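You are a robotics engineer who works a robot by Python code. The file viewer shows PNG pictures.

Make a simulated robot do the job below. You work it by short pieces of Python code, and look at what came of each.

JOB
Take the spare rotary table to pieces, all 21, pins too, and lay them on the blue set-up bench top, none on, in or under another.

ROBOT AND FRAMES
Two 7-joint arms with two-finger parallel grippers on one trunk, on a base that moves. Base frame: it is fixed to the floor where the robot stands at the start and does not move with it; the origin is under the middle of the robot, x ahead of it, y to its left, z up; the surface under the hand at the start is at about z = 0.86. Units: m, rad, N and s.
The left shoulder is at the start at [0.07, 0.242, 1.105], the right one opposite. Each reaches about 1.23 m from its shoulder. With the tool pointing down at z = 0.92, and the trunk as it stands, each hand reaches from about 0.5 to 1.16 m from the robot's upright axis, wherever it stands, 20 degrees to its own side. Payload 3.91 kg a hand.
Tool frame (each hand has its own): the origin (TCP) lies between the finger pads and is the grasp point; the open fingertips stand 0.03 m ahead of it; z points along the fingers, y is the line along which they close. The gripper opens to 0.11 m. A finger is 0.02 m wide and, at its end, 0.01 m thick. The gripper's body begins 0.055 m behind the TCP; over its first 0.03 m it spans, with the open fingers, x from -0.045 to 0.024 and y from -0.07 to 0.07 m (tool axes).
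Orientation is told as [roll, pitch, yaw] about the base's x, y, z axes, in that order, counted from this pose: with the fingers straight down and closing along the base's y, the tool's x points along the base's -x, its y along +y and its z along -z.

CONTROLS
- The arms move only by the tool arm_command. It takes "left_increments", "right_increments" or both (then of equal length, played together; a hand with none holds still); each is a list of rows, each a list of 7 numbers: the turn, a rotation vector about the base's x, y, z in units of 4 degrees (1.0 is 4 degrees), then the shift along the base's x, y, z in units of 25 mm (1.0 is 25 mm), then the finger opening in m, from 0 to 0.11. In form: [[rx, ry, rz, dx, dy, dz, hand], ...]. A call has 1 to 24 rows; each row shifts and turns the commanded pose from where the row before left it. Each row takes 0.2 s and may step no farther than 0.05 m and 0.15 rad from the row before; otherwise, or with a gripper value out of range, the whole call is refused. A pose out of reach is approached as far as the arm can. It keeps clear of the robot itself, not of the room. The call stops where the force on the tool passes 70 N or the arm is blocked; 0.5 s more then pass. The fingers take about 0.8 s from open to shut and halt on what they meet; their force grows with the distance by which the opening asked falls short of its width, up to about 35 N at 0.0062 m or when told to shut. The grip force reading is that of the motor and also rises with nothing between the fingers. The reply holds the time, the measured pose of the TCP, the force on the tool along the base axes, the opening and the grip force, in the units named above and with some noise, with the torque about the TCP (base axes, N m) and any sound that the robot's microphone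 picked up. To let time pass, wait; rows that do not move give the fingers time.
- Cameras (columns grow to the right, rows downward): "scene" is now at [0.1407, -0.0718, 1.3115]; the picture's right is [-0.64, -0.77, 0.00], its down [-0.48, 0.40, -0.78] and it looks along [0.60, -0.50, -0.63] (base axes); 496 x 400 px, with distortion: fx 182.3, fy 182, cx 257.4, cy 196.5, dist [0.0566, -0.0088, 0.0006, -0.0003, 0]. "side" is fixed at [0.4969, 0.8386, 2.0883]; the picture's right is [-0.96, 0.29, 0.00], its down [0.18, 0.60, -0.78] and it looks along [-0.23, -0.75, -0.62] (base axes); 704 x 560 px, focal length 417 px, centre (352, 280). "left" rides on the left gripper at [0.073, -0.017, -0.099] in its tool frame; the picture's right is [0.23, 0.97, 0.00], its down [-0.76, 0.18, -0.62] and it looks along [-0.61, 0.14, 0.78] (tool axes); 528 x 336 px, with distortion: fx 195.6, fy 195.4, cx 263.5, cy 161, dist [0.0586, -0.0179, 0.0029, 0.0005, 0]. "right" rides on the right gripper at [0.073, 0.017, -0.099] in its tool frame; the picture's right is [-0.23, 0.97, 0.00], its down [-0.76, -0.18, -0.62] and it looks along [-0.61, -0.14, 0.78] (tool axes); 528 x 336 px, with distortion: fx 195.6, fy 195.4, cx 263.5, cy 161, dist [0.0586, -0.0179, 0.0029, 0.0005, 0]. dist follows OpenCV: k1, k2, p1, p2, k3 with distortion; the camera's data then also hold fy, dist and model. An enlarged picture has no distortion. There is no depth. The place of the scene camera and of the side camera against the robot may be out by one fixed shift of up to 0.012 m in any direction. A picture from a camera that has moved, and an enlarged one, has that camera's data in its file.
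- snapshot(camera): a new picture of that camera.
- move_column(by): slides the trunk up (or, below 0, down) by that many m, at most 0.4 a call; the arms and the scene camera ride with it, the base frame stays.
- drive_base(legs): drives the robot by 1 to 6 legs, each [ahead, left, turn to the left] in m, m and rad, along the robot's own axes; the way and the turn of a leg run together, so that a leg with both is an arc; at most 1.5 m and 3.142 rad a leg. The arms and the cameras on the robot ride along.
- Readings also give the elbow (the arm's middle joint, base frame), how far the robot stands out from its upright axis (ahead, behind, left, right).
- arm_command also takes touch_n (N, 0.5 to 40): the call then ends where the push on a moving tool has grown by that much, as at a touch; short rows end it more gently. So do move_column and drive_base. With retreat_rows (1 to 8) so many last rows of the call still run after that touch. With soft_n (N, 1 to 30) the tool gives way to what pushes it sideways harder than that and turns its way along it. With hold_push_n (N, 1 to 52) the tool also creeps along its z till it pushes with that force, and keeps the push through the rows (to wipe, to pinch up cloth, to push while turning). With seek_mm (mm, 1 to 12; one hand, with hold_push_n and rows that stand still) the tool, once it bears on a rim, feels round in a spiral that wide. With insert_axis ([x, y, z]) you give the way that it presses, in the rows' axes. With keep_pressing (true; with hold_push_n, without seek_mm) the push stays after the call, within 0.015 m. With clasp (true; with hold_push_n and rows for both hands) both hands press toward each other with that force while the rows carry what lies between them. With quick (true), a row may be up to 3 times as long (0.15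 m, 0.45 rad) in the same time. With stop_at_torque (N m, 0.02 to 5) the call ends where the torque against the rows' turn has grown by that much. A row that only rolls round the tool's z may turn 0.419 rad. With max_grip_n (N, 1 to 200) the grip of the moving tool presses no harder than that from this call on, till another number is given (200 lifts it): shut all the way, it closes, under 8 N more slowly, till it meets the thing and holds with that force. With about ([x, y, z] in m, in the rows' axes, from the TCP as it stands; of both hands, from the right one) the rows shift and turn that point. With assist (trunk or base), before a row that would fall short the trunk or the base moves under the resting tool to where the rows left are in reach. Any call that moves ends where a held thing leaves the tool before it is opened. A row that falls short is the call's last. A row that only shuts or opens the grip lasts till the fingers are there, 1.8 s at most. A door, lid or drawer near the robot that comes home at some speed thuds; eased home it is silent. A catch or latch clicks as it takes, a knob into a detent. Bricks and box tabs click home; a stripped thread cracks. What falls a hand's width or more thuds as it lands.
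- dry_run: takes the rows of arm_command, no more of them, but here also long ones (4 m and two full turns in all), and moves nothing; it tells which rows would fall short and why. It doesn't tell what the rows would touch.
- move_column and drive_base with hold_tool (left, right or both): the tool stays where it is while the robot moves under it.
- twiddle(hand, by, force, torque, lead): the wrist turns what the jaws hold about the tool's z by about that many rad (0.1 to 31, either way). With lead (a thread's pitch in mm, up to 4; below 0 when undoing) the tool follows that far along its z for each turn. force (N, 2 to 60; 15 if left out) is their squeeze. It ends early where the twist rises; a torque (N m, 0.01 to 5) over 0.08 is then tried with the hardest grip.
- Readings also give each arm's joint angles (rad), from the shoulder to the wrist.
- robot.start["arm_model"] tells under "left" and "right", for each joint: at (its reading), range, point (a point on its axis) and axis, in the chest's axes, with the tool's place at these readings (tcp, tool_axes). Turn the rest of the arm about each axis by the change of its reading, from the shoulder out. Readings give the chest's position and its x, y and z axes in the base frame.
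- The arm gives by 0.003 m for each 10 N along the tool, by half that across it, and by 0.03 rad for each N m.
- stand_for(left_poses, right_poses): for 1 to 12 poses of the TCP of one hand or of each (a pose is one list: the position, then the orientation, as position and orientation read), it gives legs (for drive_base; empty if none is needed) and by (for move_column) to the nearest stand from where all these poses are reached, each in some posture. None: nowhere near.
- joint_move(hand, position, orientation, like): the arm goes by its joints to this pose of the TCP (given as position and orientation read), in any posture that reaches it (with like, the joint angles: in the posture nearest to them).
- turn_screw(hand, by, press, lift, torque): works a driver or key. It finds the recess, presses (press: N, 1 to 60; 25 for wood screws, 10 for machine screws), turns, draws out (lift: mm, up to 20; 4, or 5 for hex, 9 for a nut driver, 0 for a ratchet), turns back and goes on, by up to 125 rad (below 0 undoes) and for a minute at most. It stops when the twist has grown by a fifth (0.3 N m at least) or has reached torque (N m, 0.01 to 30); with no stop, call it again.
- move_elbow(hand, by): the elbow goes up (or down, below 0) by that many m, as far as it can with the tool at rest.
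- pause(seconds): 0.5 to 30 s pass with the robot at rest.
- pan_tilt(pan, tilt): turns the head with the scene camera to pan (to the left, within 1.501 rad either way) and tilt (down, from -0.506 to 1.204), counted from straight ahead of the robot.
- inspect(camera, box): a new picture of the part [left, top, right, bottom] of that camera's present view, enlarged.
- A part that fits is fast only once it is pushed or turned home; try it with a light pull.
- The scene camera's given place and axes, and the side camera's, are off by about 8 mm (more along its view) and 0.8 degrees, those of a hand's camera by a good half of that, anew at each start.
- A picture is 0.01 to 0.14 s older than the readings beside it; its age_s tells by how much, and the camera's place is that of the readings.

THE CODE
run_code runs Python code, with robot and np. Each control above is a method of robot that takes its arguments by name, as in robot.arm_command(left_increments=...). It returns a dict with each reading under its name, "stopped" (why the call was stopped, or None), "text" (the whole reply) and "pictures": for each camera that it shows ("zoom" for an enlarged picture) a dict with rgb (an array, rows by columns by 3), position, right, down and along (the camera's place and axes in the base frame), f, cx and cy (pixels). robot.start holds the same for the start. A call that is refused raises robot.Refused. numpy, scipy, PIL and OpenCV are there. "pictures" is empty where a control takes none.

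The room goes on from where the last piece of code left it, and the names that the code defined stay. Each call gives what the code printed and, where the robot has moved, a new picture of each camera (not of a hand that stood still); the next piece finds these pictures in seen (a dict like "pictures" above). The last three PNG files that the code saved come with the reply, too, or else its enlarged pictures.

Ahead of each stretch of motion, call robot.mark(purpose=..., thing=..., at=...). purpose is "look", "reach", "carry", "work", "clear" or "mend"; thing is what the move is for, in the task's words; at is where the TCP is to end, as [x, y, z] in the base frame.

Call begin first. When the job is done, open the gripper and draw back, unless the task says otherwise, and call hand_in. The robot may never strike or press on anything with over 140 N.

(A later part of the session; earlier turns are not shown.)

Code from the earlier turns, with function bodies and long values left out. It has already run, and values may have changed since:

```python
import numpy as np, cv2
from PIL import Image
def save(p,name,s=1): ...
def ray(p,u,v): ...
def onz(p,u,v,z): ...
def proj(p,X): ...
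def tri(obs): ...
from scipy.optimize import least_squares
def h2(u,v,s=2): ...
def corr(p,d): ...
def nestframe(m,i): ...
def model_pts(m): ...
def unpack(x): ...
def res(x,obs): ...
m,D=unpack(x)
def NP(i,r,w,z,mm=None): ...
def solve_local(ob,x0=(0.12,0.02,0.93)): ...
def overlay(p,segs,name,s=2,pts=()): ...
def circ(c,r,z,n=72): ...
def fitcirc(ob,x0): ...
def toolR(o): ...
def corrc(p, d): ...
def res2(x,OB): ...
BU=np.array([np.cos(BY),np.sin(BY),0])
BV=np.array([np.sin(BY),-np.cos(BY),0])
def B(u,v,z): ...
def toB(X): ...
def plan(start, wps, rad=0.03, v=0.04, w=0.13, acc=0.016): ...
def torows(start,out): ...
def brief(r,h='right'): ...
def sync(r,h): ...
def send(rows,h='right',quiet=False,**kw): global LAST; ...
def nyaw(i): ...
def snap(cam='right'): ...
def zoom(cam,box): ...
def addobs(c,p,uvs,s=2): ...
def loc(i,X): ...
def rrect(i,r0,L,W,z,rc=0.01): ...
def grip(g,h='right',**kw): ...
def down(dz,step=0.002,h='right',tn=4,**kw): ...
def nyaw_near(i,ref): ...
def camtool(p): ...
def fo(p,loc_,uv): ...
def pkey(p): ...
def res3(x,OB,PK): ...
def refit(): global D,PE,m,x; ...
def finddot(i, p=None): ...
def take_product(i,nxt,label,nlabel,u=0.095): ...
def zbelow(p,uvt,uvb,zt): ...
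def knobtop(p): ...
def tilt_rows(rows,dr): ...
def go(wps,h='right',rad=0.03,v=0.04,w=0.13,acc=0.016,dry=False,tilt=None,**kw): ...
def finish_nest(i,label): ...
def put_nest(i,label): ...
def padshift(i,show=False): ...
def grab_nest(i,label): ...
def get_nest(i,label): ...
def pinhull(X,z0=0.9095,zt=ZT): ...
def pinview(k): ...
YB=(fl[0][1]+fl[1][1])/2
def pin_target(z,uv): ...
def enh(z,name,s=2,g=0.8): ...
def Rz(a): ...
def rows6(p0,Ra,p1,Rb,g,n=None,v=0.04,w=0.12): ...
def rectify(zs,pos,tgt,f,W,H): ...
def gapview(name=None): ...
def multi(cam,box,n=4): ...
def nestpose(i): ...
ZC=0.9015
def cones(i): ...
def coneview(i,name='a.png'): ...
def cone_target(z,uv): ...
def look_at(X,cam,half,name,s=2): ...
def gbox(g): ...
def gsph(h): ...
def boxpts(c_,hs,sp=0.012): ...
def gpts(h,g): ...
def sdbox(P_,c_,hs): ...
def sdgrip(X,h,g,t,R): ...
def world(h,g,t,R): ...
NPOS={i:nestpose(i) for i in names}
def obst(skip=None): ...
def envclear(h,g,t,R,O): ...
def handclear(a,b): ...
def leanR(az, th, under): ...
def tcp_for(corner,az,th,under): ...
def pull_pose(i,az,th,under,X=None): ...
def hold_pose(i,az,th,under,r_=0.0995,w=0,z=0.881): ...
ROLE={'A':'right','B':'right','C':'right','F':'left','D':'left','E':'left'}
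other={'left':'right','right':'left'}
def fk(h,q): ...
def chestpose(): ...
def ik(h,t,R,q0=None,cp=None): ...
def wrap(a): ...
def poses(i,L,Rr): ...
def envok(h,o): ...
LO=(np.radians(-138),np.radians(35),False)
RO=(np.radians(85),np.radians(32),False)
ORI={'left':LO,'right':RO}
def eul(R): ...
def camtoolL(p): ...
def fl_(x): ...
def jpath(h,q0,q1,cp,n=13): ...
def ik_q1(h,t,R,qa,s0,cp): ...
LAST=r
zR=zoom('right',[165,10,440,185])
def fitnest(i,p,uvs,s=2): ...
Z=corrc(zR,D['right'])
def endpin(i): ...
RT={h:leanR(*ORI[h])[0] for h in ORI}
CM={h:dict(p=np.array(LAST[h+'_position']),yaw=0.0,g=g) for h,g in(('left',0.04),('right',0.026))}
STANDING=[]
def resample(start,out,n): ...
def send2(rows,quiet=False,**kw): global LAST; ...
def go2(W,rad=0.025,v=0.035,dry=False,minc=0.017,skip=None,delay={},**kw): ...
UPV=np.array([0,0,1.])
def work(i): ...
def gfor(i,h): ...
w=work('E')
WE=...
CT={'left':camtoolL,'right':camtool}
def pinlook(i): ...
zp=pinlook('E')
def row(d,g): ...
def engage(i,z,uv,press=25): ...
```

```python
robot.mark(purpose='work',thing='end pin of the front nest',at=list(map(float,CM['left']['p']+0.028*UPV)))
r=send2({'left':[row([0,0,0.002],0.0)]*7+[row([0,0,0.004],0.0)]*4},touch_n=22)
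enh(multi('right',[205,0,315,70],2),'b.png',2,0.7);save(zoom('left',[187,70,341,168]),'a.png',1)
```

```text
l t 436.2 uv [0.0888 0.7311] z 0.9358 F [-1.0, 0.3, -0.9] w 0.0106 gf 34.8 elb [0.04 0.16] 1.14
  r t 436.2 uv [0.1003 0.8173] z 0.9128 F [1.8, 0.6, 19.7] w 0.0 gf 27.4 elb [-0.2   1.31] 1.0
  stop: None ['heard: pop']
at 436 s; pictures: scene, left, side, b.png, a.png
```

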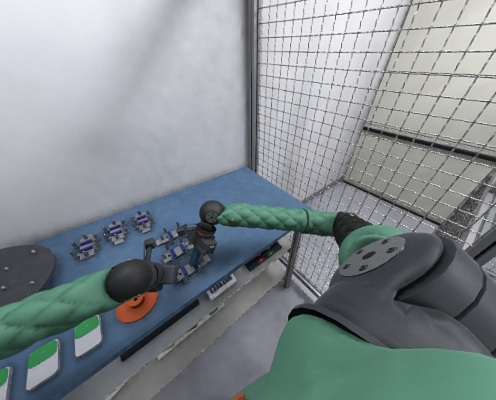

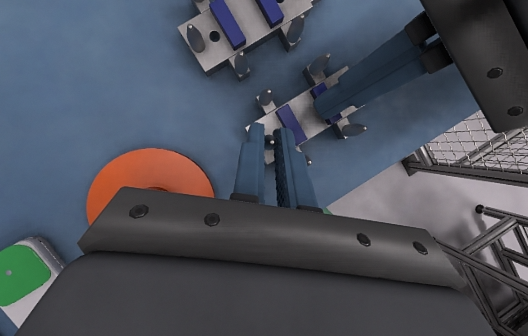

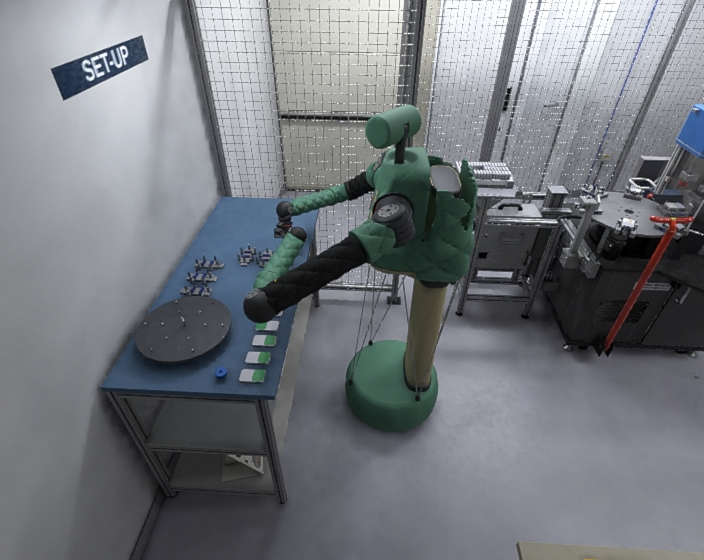

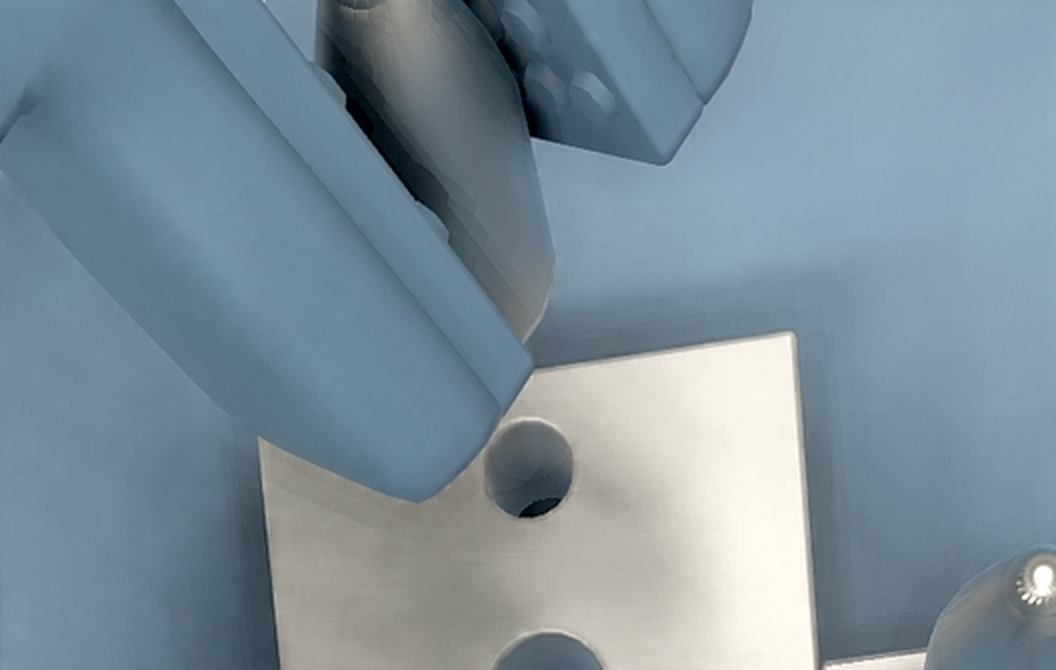

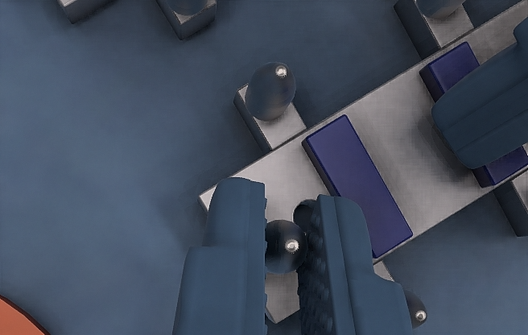

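```python
SPOT={'E':(0.225,0.545),'D':(0.235,0.635),'F':(0.305,0.585),'C':(0.30,0.97),'B':(0.40,0.93),'A':(0.47,0.86)}
def spot_pose(i): return pull_pose(i,*ORI[ROLE[i]],X=B(*SPOT[i],0))[0]
def carry(i,nxt,label,dry=False):
    hp=ROLE[i];hh=other[hp];tp=spot_pose(i);tp[2]=0.9125;p=CM[hp]['p'];q=CM[hh]['p']
    W={hp:[(np.r_[p[:2],0.962],0.0),(np.r_[tp[:2],0.955],0.0),(tp,0.0)]}
    if nxt is None: W[hh]=[(q+0.06*UPV,0.0)]
    else:
        w=work(nxt)[hh]+0.038*UPV;W[hh]=[(np.r_[q[:2],0.962],0.0),(np.r_[w[:2],0.962],gfor(nxt,hh)),(w,gfor(nxt,hh))]
    robot.mark(purpose='carry',thing=label,at=list(map(float,tp)))
    return go2(W,rad=[0.018,0.025],dry=dry,skip=(i,0))
r=carry('E','D','first pin')
Xs=B(*SPOT['E'],0.88)
look_at(Xs,'scene',22,'a.png');look_at(Xs,'side',22,'b.png',1)
```

```text
rows 10 hands 0.038 {'left': array([0.376, 0.081, 0.027, 0.035]), 'right': array([0.355, 0.375, 0.027, 0.015])} every row is in reach
  l t 439.3 uv [0.2157 0.539 ] z 0.9116 F [0.0, -0.5, -0.7] w 0.0106 gf 35.0 elb [-0.06  0.02] 1.2
  r t 439.3 uv [0.2022 0.8134] z 0.9497 F [0.2, -0.1, 0.6] w 0.0 gf 27.7 elb [-0.13  1.27] 1.0
  stop: None []
at 439 s; pictures: scene, right, left, side, a.png, b.png
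```

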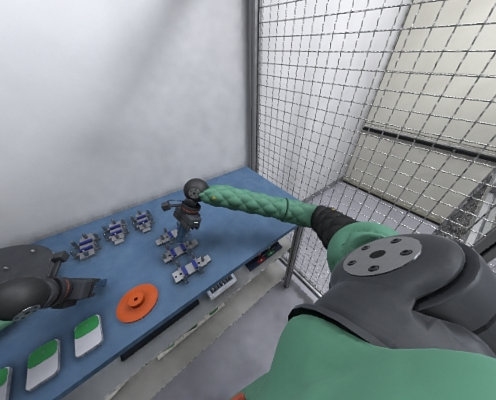

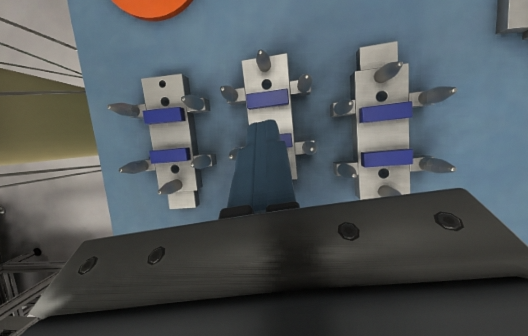

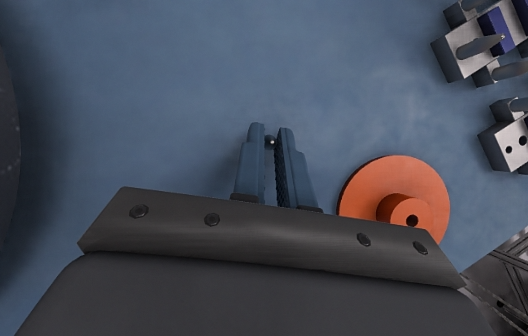

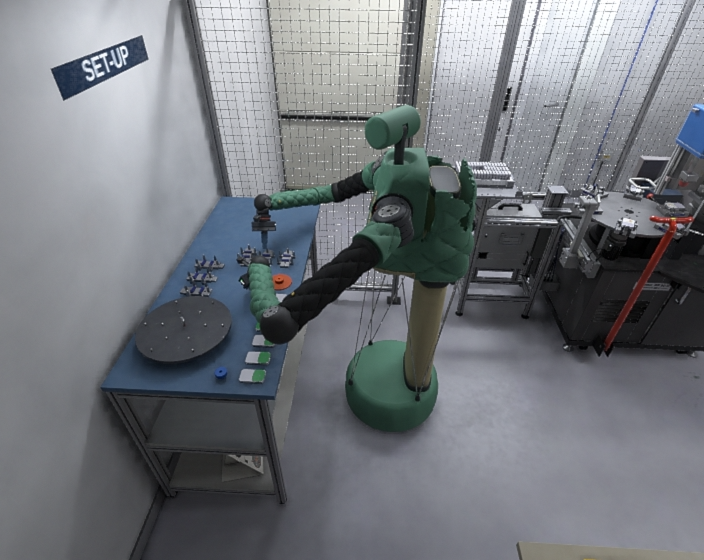

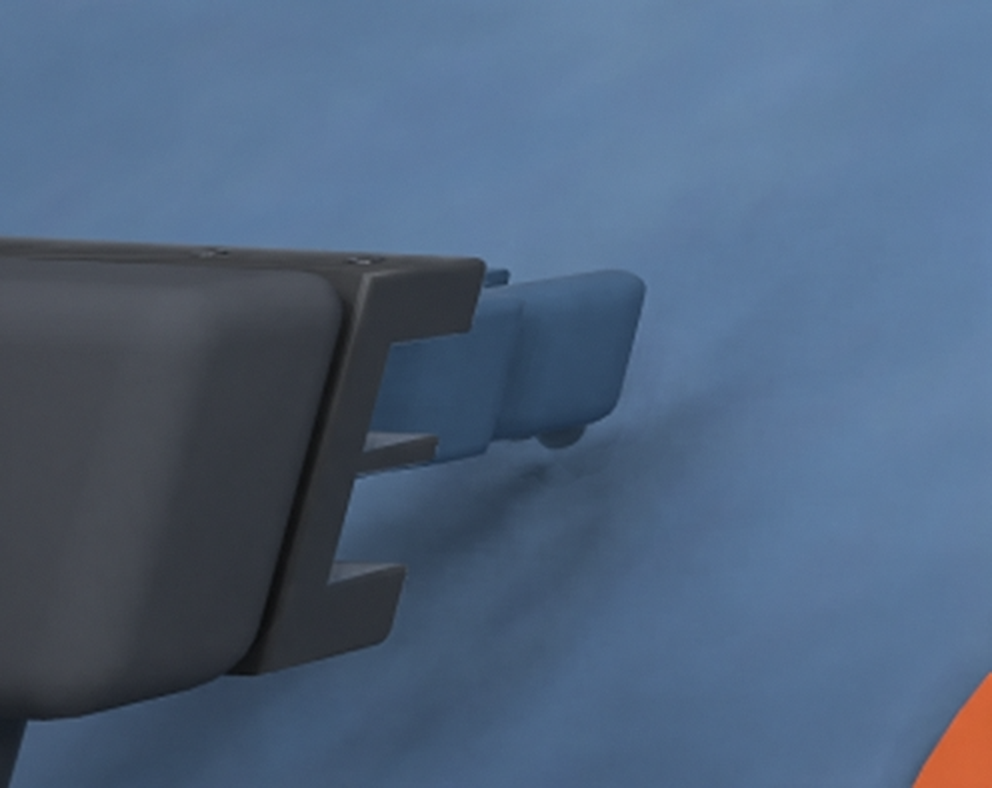

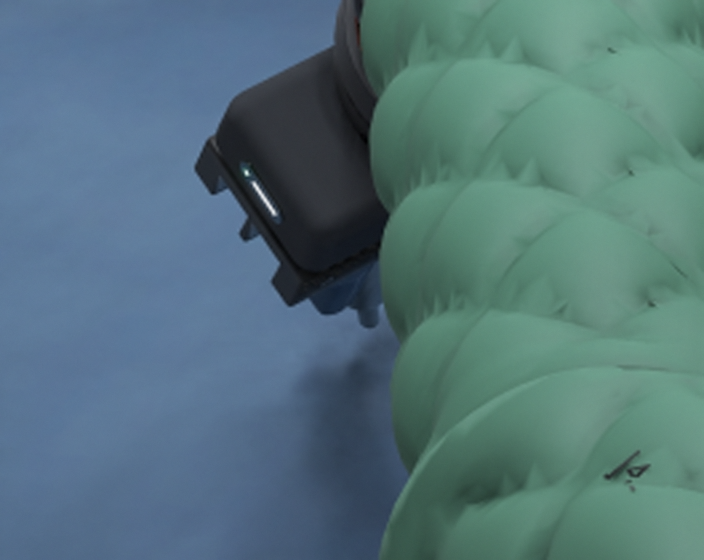

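```python
zb=zoom('left',[225,112,313,168])
r=send2({'left':[row([0,0,-0.0013],0.0)]*12},touch_n=2.5);assert r['stopped']
robot.mark(purpose='clear',thing='first pin',at=list(map(float,CM['left']['p'])))
r=send2({'left':[row([0,0,0],0.0145)]})
za_=zoom('left',[225,112,313,168]);Image.fromarray(np.hstack([np.asarray(zb['rgb']),np.asarray(za_['rgb'])]).astype(np.uint8)).save('a.png')
look_at(Xs,'scene',16,'b.png',1);look_at(Xs,'side',16,'c.png',1)
```

```text
l t 441.6 uv [0.2156 0.5396] z 0.9024 F [-0.1, 0.0, 0.8] w 0.0106 gf 35.1 elb [-0.06  0.02] 1.19
  r t 441.6 uv [0.2023 0.8133] z 0.9495 F [-0.2, 0.9, -0.5] w 0.0 gf 26.8 elb [-0.13  1.27] 1.0
  stop: stopped in row 9 (left hand): the force on the tool changed by as much as was asked; the commanded pose now lies on the row's line, as far along as the tool got []
  l t 442.4 uv [0.2151 0.5397] z 0.902 F [0.33, -0.05, 0.66] w 0.0142 gf 0.0 elb [-0.06  0.02] 1.19
  r t 442.4 uv [0.2022 0.8133] z 0.9497 F [0.04, 0.18, -0.52] w 0.0 gf 27.2 elb [-0.13  1.27] 1.0
  stop: None []
at 442 s; pictures: scene, left, side, a.png, b.png, c.png
```

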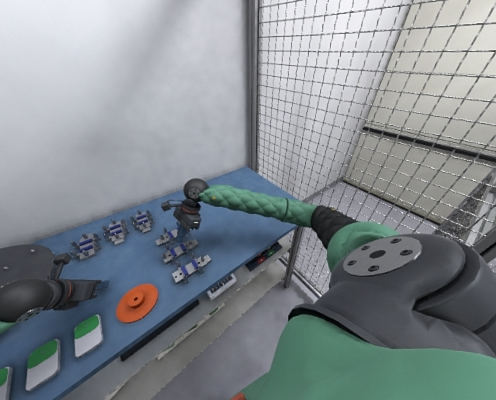

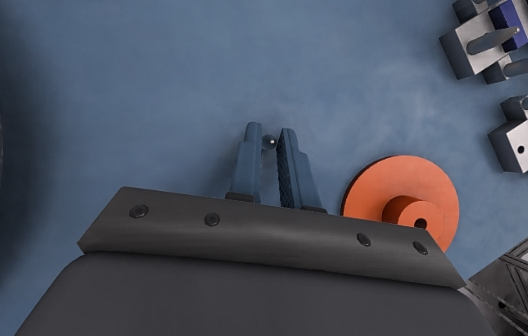

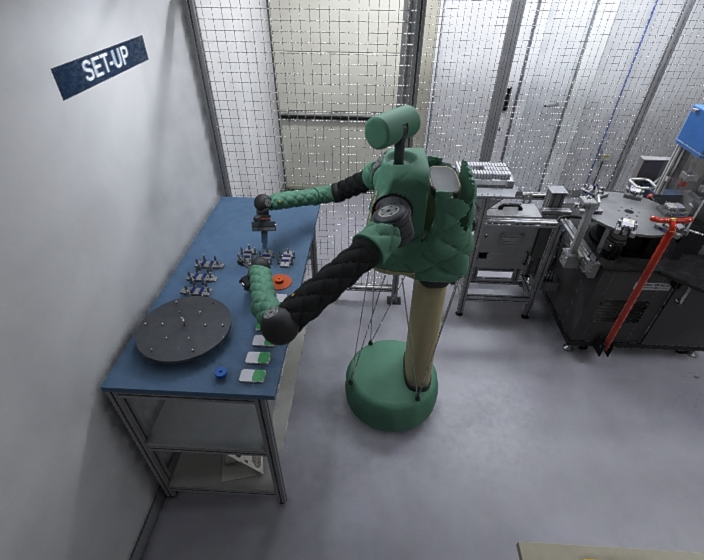

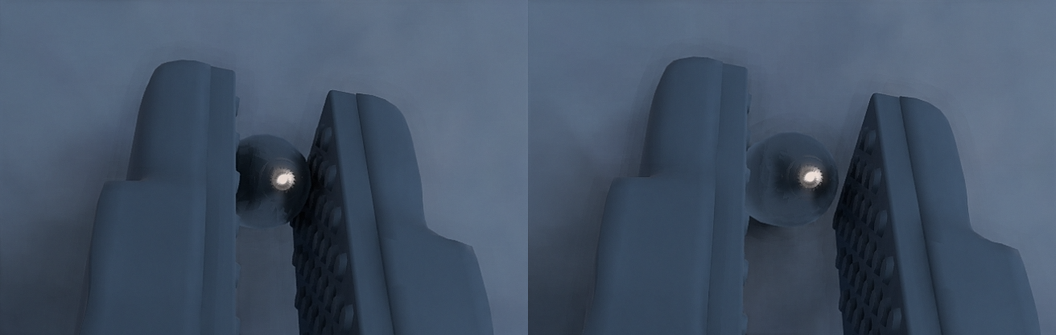

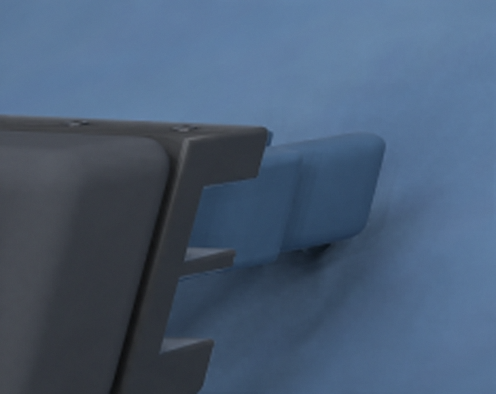

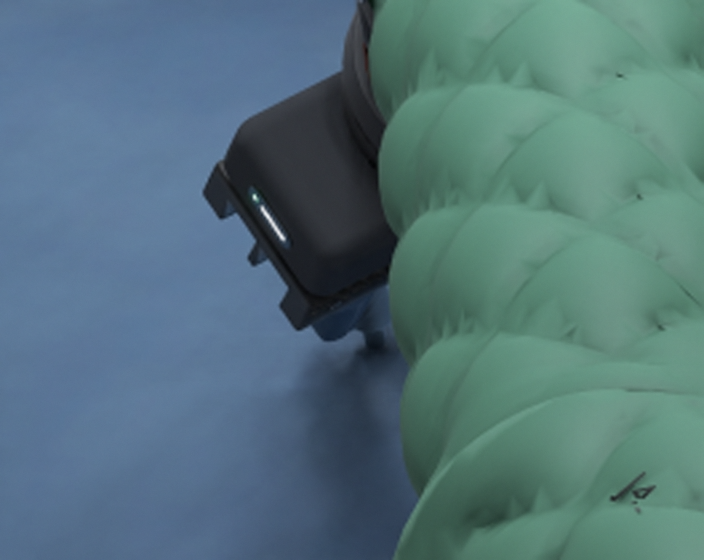

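```python
def leave(i,nxt,label,nlabel,dry=False):
    hp=ROLE[i];p=CM[hp]['p']
    if not dry: r=send2({hp:[row([0,0,0],0.024)]},quiet=True)
    w=work(nxt)[hp]+0.038*UPV;g=gfor(nxt,hp)
    robot.mark(purpose='reach',thing=nlabel,at=list(map(float,work(nxt)[ROLE[nxt]])))
    r=go2({hp:[(np.r_[p[:2],0.944],0.024),(np.r_[p[:2],0.966],0.024),(np.r_[w[:2],0.962],g),(w,g)]},rad=[0.005,0.011,0.015],dry=dry)
    if not dry: STANDING.append(B(*SPOT[i],0))
    return r
r=leave('E','D','first pin','end pin of the second nest')
zp=pinlook('D');look_at(Xs,'scene',20,'b.png',1)
```

```text
rows 10 hands 0.028 {'left': array([0.377, 0.083, 0.027, 0.016])} every row is in reach
  l t 446.0 uv [0.1919 0.7269] z 0.9445 F [-1.2, -0.3, -0.9] w 0.0245 gf 0.0 elb [0.05 0.16] 1.17
  r t 446.0 uv [0.2013 0.8147] z 0.9478 F [0.3, 0.3, 0.0] w 0.0 gf 27.5 elb [-0.13  1.27] 1.0
  stop: None []
cmd-cam [-1.1258 -0.8188 -0.3562]
at 446 s; pictures: scene, left, side, a.png, b.png
```

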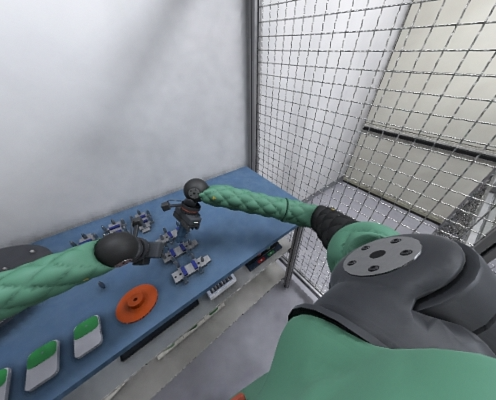

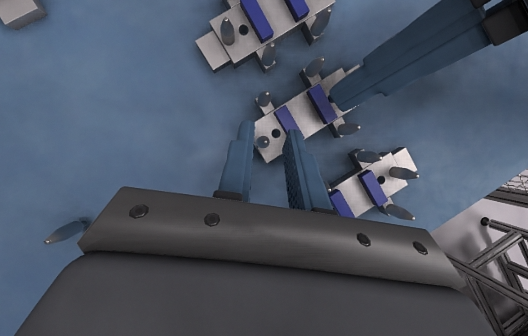

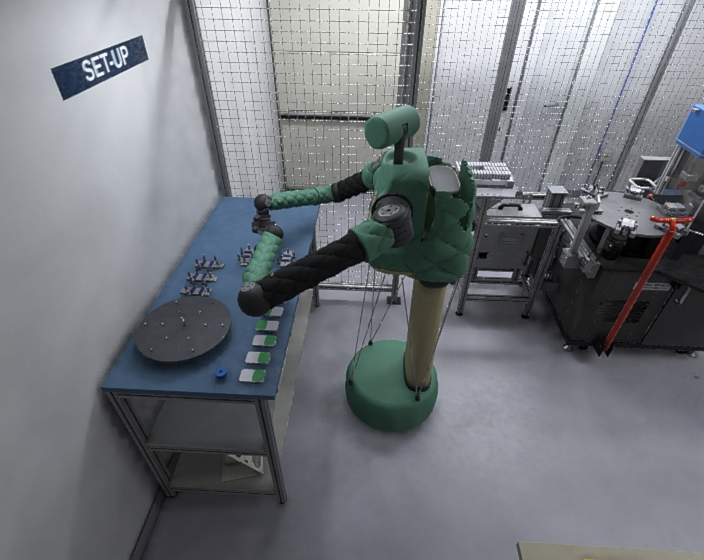

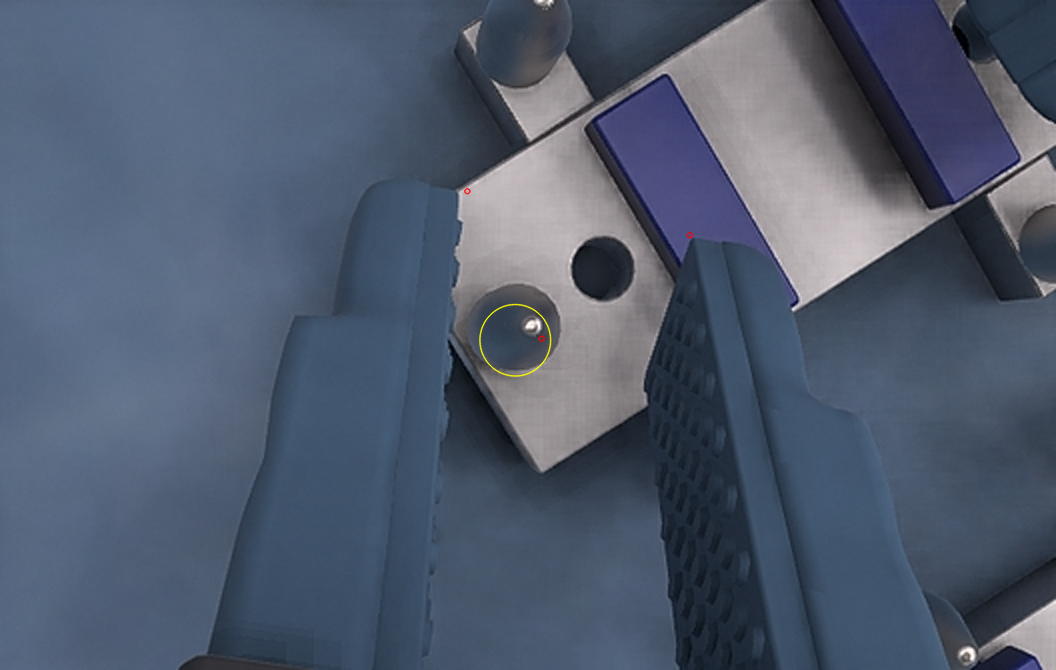

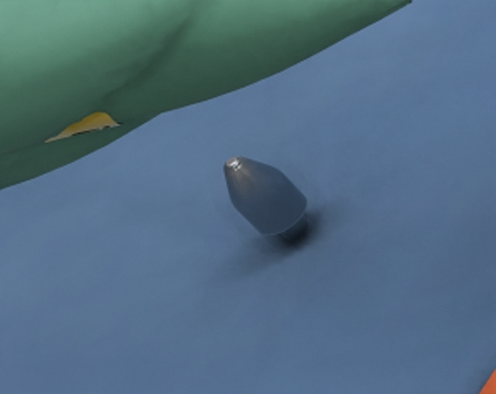

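```python
def engage(i,z,uv,press=22):
    hp=ROLE[i];hh=other[hp];X=onz(corrc(z,D[hp]),*h2(*uv),ZC);tt,R=CT[hp](z)
    tp=pull_pose(i,*ORI[hp],X=X)[0]+(CM[hp]['p']-tt)*[1,1,0.7]-R[:,1]*{'left':-0.0003,'right':YB}[hp]
    th=hold_pose(i,*ORI[hh])[0]+(CM[hh]['p']-CT[hh](snap(hh))[0])*[1,1,0.7]+0.5*np.r_[(X-endpin(i))[:2],0]
    print('pin seen off by',(X-endpin(i))*1000)
    r=go2({hp:[(np.r_[tp[:2],tp[2]+0.026],0.024),(tp,0.024)],hh:[(th+0.015*UPV,0.0),(th+0.004*UPV,0.0)]},rad=0.008,v=0.016,skip=(i,0));assert not r['stopped']
    r=send2({hp:[row([0,0,0],0.0)]},max_grip_n=200,quiet=True);assert 0.009<r[hp+'_gripper_width']<0.012
    robot.mark(purpose='work',thing='nest, held down for its end pin',at=list(map(float,th)))
    r=send2({hh:[row([0,0,-0.0037],0.0)]*3+[row([0,0,0],0.0)]*2})
    f=r[hh+'_mean force'][2]
    if f<press-8: r=send2({hh:[row([0,0,-(press-f)/3500],0.0)]+[row([0,0,0],0.0)]*2})
    assert 12<r[hh+'_mean force'][2]<45
    return r
ZG={}
def pull(i,label):
    hp=ROLE[i];ZG[i]=LAST[hp+'_position'][2]
    robot.mark(purpose='work',thing=label,at=list(map(float,CM[hp]['p']+0.024*UPV)))
    r=send2({hp:[row([0,0,0.002],0.0)]*6+[row([0,0,0.004],0.0)]*3},touch_n=22)
    assert not r['stopped'] and 'pop' in r['text'] and r[hp+'_gripper_width']>0.009
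def stand(i,label):
    hp=ROLE[i]
    r=send2({hp:[row([0,0,-0.0013],0.0)]*14},touch_n=2.5);print('drop from grip height',r[hp+'_position'][2]-ZG[i]);assert r['stopped'] and abs(r[hp+'_position'][2]-ZG[i]+0.0045)<0.0035
    robot.mark(purpose='clear',thing=label,at=list(map(float,CM[hp]['p']+0.05*UPV)))
    zb=zoom(hp,[222,105,310,161])
    r=send2({hp:[row([0,0,0],0.0145)]},quiet=True)
    za_=zoom(hp,[222,105,310,161]);Image.fromarray(np.hstack([np.asarray(zb['rgb']),np.asarray(za_['rgb'])]).astype(np.uint8)).save('c.png')
def carry(i,nxt,label,dry=False):
    hp=ROLE[i];hh=other[hp];tp=spot_pose(i);tp[2]=0.9085;p=CM[hp]['p'];q=CM[hh]['p']
    W={hp:[(np.r_[p[:2],0.966],0.0),(np.r_[tp[:2],0.962],0.0),(tp,0.0)]}
    if nxt is None: W[hh]=[(q+0.06*UPV,0.0)]
    else:
        w=work(nxt)[hh]+0.038*UPV;W[hh]=[(np.r_[q[:2],0.966],0.0),(np.r_[w[:2],0.962],gfor(nxt,hh)),(w,gfor(nxt,hh))]
    robot.mark(purpose='carry',thing=label,at=list(map(float,tp)))
    return go2(W,rad=[0.018,0.02],dry=dry,skip=(i,0))
engage('D',zp,(532,325));pull('D','end pin of the second nest')
carry('D','C','second pin',dry=True)
```

```text
pin seen off by [ 1.9153 -0.5576  0.    ]
rows 4 hands 0.024 {'left': array([0.4  , 0.242, 0.019, 0.007]), 'right': array([0.355, 0.372, 0.031, 0.016])} every row is in reach
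  l t 447.9 uv [0.1911 0.7289] z 0.9058 F [-0.6, -0.7, -0.3] w 0.0245 gf 0.0 elb [0.05 0.16] 1.14
  r t 447.9 uv [0.2019 0.8088] z 0.917 F [0.4, 0.1, -1.1] w 0.0 gf 27.2 elb [-0.14  1.26] 0.99
  stop: None []
  l t 449.8 uv [0.1911 0.7284] z 0.9054 F [0.91, -0.7, 0.03] w 0.0105 gf 34.9 elb [0.05 0.16] 1.15
  r t 449.8 uv [0.1994 0.8114] z 0.9135 F [0.22, 1.11, 21.47] w 0.0 gf 27.3 elb [-0.14  1.27] 0.99
  stop: None []
  l t 452.0 uv [0.1914 0.7277] z 0.9306 F [-0.1, -0.5, -0.6] w 0.0105 gf 35.1 elb [0.05 0.16] 1.16
  r t 452.0 uv [0.1997 0.8114] z 0.9134 F [-0.7, 1.8, 22.3] w 0.0 gf 27.1 elb [-0.14  1.27] 0.99
  stop: None ['heard: pop']
rows 8 hands 0.029 {'left': array([0.366, 0.14 , 0.023, 0.029]), 'right': array([0.258, 0.372, 0.029, 0.016])} every row is in reach
at 452 s; pictures: scene, right, left, side
```

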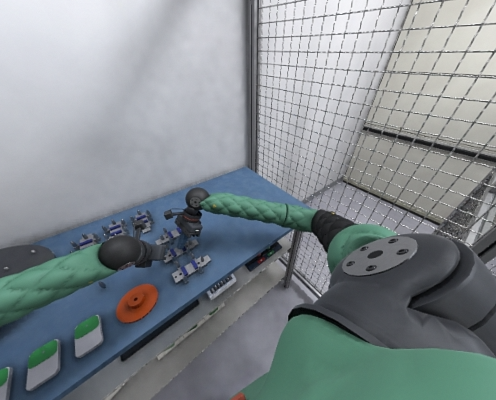

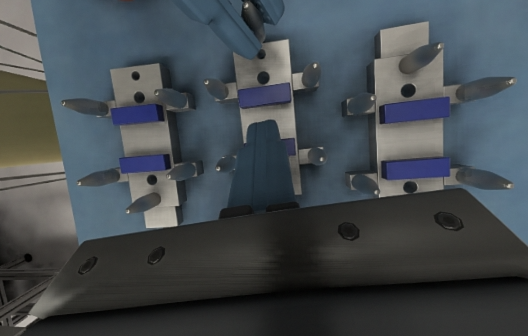

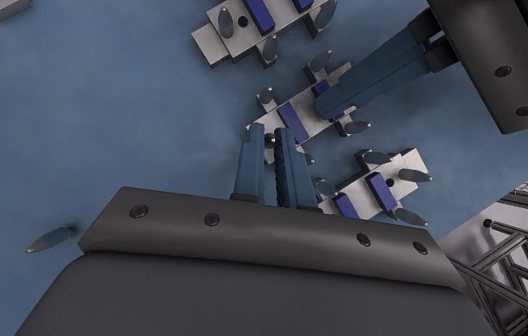

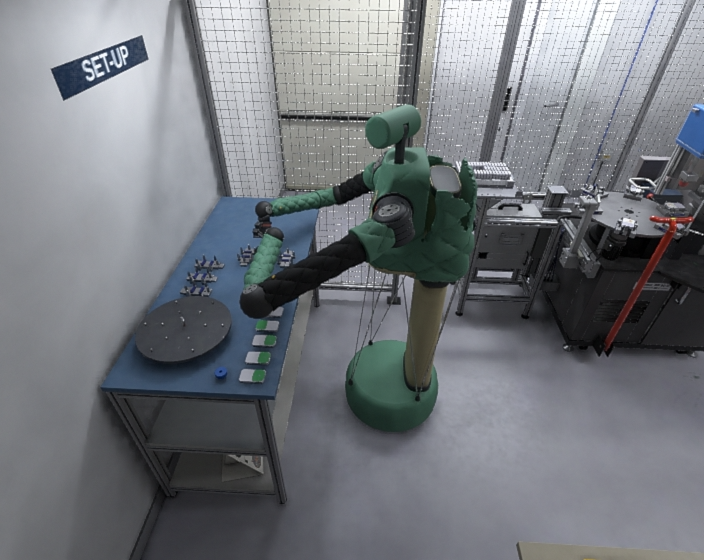

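```python
carry('D','C','second pin');stand('D','second pin')
leave('D','C','second pin','end pin of the third nest')
zp=pinlook('C')
```

```text
rows 8 hands 0.029 {'left': array([0.366, 0.14 , 0.023, 0.029]), 'right': array([0.258, 0.372, 0.029, 0.016])} every row is in reach
  l t 454.2 uv [0.2233 0.6273] z 0.9099 F [-0.5, 0.6, -0.2] w 0.0105 gf 35.1 elb [0.   0.08] 1.17
  r t 454.2 uv [0.2979 0.8709] z 0.9423 F [0.6, 0.2, -0.4] w 0.0241 gf 0.0 elb [-0.1   1.26] 1.02
  stop: None []
  l t 456.4 uv [0.2243 0.6265] z 0.9027 F [0.3, -0.1, 0.5] w 0.0105 gf 34.9 elb [-0.    0.09] 1.17
  r t 456.4 uv [0.2982 0.871 ] z 0.942 F [0.4, 0.5, -0.5] w 0.0241 gf 0.0 elb [-0.1   1.26] 1.02
  stop: stopped in row 8 (left hand): the force on the tool changed by as much as was asked; the commanded pose now lies on the row's line, as far along as the tool got []
drop from grip height -0.0027000000000000357
rows 9 hands 0.031 {'left': array([0.302, 0.141, 0.027, 0.03 ])} every row is in reach
  l t 459.7 uv [0.2912 0.7851] z 0.9473 F [0.2, 0.3, -0.7] w 0.0001 gf 27.4 elb [0.09 0.23] 1.18
  r t 459.7 uv [0.2978 0.8708] z 0.9424 F [-0.4, -0.6, 1.2] w 0.0241 gf 0.1 elb [-0.1   1.26] 1.01
  stop: None []
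cmd-cam [0.2483 1.8013 0.112 ]
at 460 s; pictures: scene, right, left, side, c.png, a.png
```

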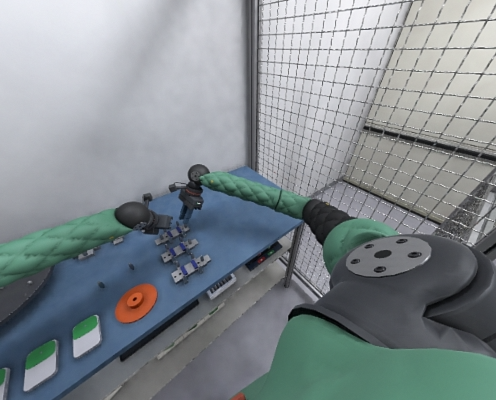

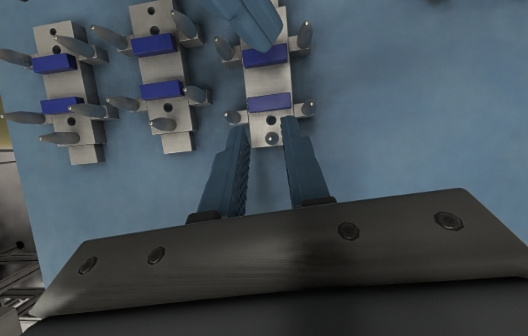

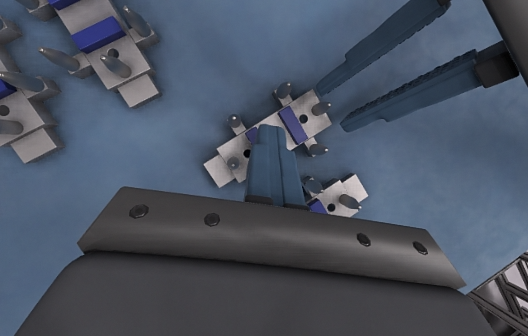

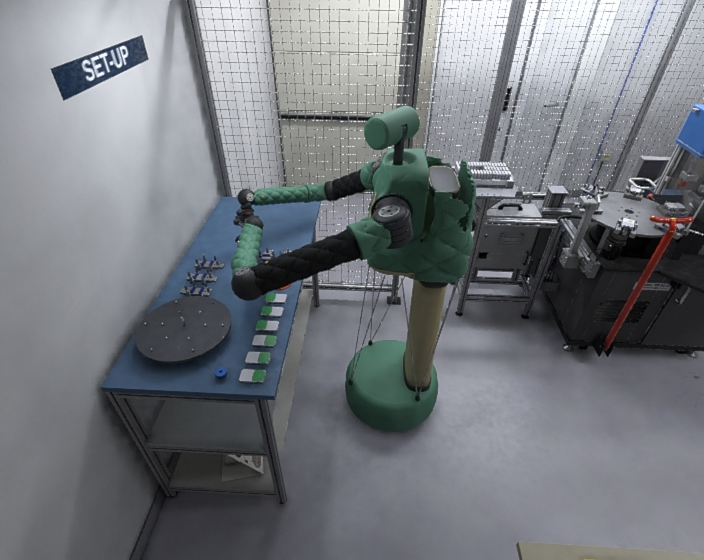

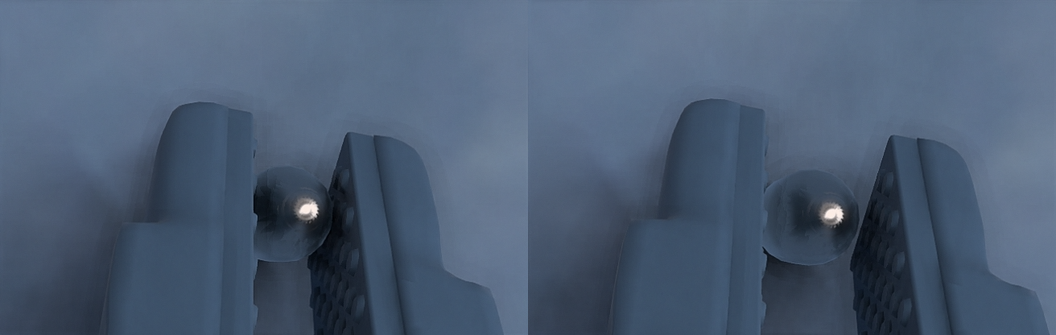

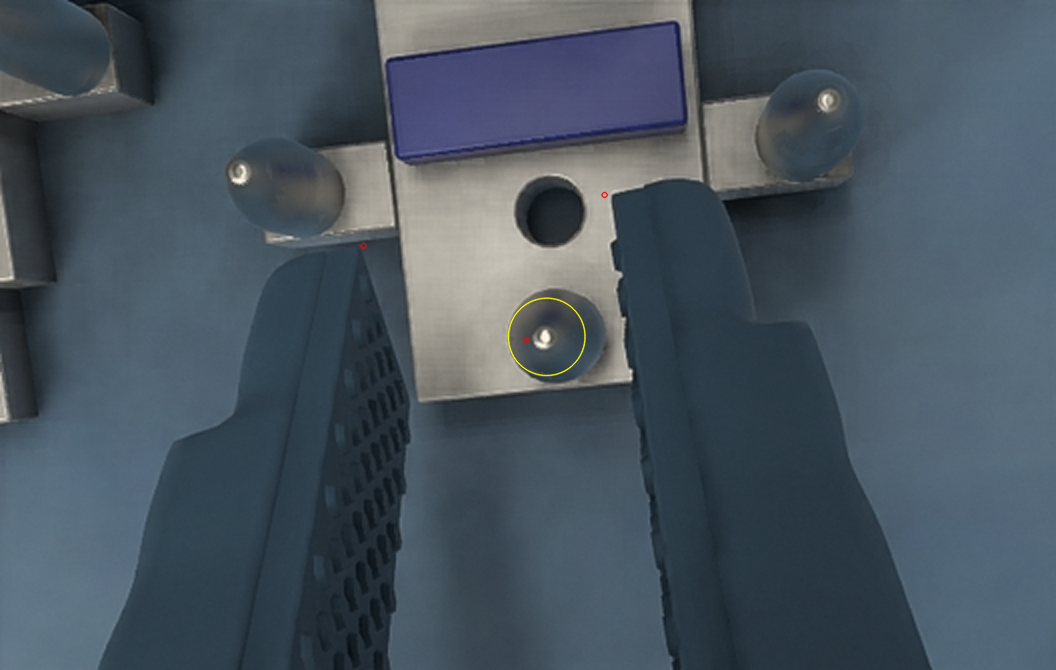

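```python
engage('C',zp,(544,338));pull('C','end pin of the third nest')
def cones2(i):
    c_,e,t=NPOS[i]
    return [c_+e*(r_-0.118)+t*w+[0,0,ZC] for r_,w in [(m['ro'],0),(m['ri'],0),(m['r1'],m['w']),(m['r1'],-m['w']),(m['r2'],m['w']),(m['r2'],-m['w'])]]
zL=zoom('left',[0,0,264,168]);overlay(corrc(zL,D['left']),[],'a.png',2,[q for i in 'AB' for q in cones2(i)])
carry('C','B','third pin',dry=True)
```

```text
pin seen off by [ 1.9419 -0.7444  0.    ]
rows 4 hands 0.028 {'right': array([0.256, 0.4  , 0.021, 0.007]), 'left': array([0.302, 0.253, 0.031, 0.012])} every row is in reach
  l t 460.9 uv [0.2895 0.7868] z 0.9142 F [-0.2, -0.3, 0.9] w 0.0001 gf 27.3 elb [0.08 0.23] 1.16
  r t 460.9 uv [0.2999 0.8707] z 0.9053 F [0.4, -0.4, -0.5] w 0.0241 gf 0.0 elb [-0.11  1.25] 1.01
  stop: None []
  l t 462.8 uv [0.29   0.7863] z 0.9128 F [0.71, -0.13, 20.53] w 0.0001 gf 27.9 elb [0.08 0.23] 1.16
  r t 462.8 uv [0.2999 0.8708] z 0.9057 F [0.95, -1.42, -0.35] w 0.0103 gf 35.1 elb [-0.11  1.25] 1.01
  stop: None []
  l t 465.0 uv [0.29   0.7863] z 0.9127 F [-0.2, 0.0, 20.6] w 0.0001 gf 27.5 elb [0.08 0.23] 1.16
  r t 465.0 uv [0.3005 0.8698] z 0.9305 F [0.3, 0.1, -1.1] w 0.0103 gf 34.8 elb [-0.1   1.26] 1.01
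  stop: None ['heard: pop']
rows 9 hands 0.031 {'right': array([0.255, 0.403, 0.023, 0.028]), 'left': array([0.143, 0.18 , 0.03 , 0.012])} every row is in reach
at 465 s; pictures: scene, right, left, side, a.png
```

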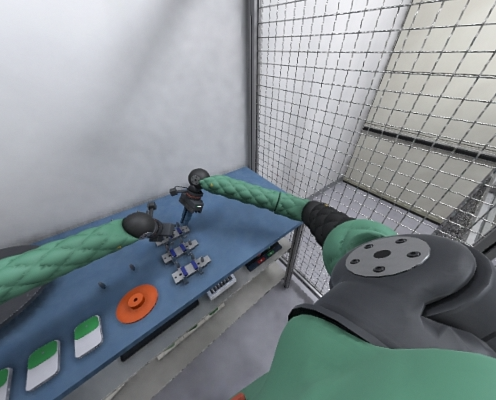

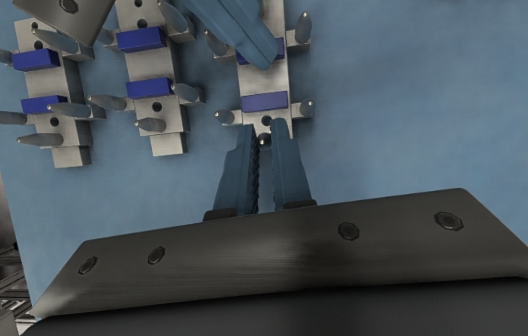

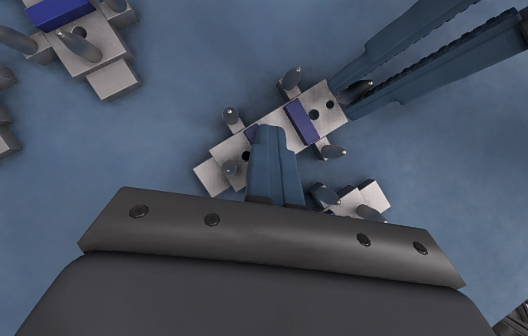

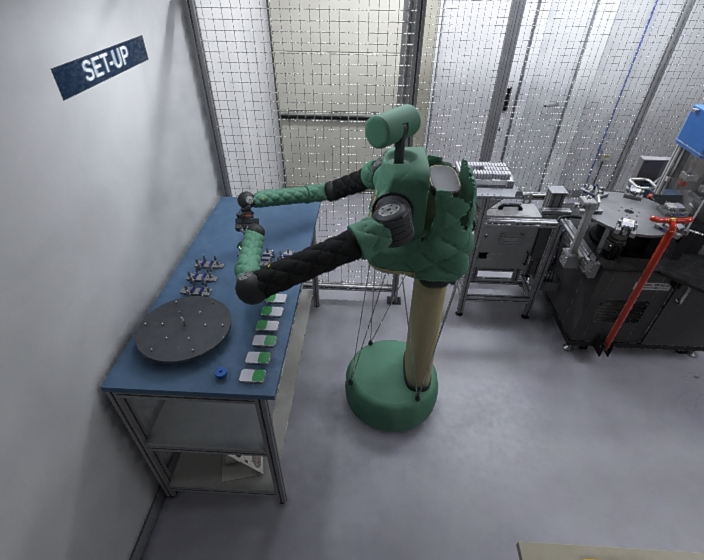

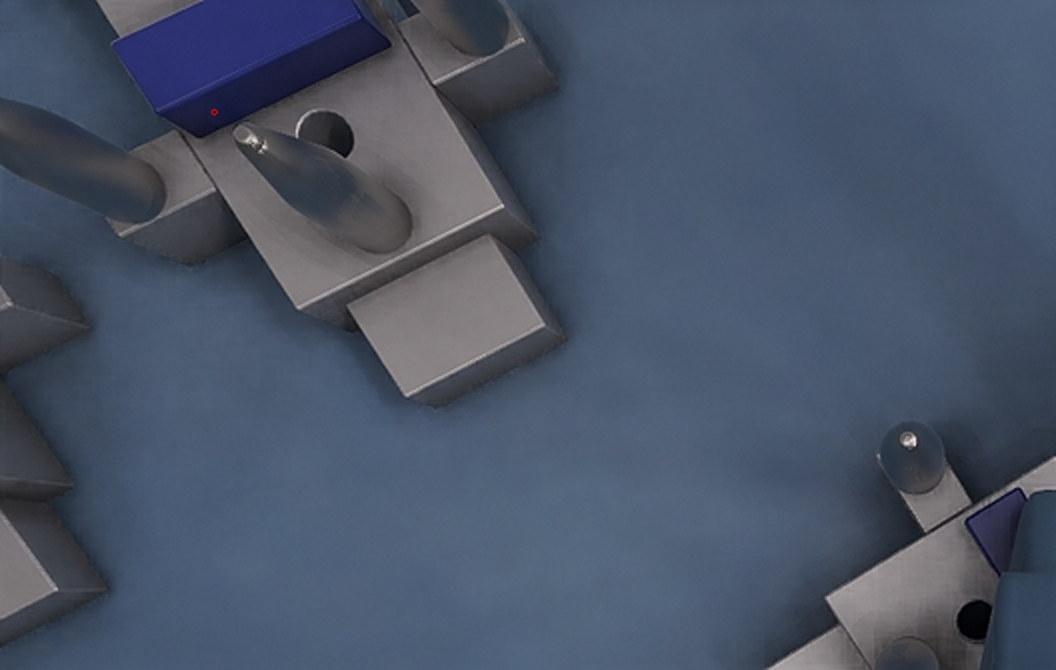

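```python
carry('C','B','third pin');stand('C','third pin')
zL=zoom('left',[110,30,400,200]);overlay(corrc(zL,D['left']),[],'b.png',2,[q for i in 'AB' for q in cones2(i)])
leave('C','B','third pin','end pin of the fourth nest',dry=True)
```

```text
rows 9 hands 0.031 {'right': array([0.255, 0.403, 0.023, 0.028]), 'left': array([0.143, 0.18 , 0.03 , 0.012])} every row is in reach
  l t 467.3 uv [0.4491 0.7184] z 0.9481 F [0.1, 0.9, -0.6] w 0.0001 gf 27.1 elb [0.09 0.23] 1.2
  r t 467.3 uv [0.3004 0.9838] z 0.9082 F [0.0, 0.4, -0.2] w 0.0103 gf 34.6 elb [-0.15  1.31] 1.04
  stop: None []
  l t 469.1 uv [0.45   0.7193] z 0.9458 F [-0.5, 0.8, -0.3] w 0.0001 gf 27.4 elb [0.09 0.23] 1.2
  r t 469.1 uv [0.3027 0.9838] z 0.9008 F [0.0, -0.2, 0.1] w 0.0103 gf 34.9 elb [-0.14  1.31] 1.03
  stop: stopped in row 7 (right hand): the force on the tool changed by as much as was asked; the commanded pose now lies on the row's line, as far along as the tool got []
drop from grip height -0.004899999999999904
rows 14 hands 0.018 {'right': array([0.03 , 0.276, 0.026, 0.016])} every row is in reach
at 470 s; pictures: scene, right, left, side, c.png, b.png
```

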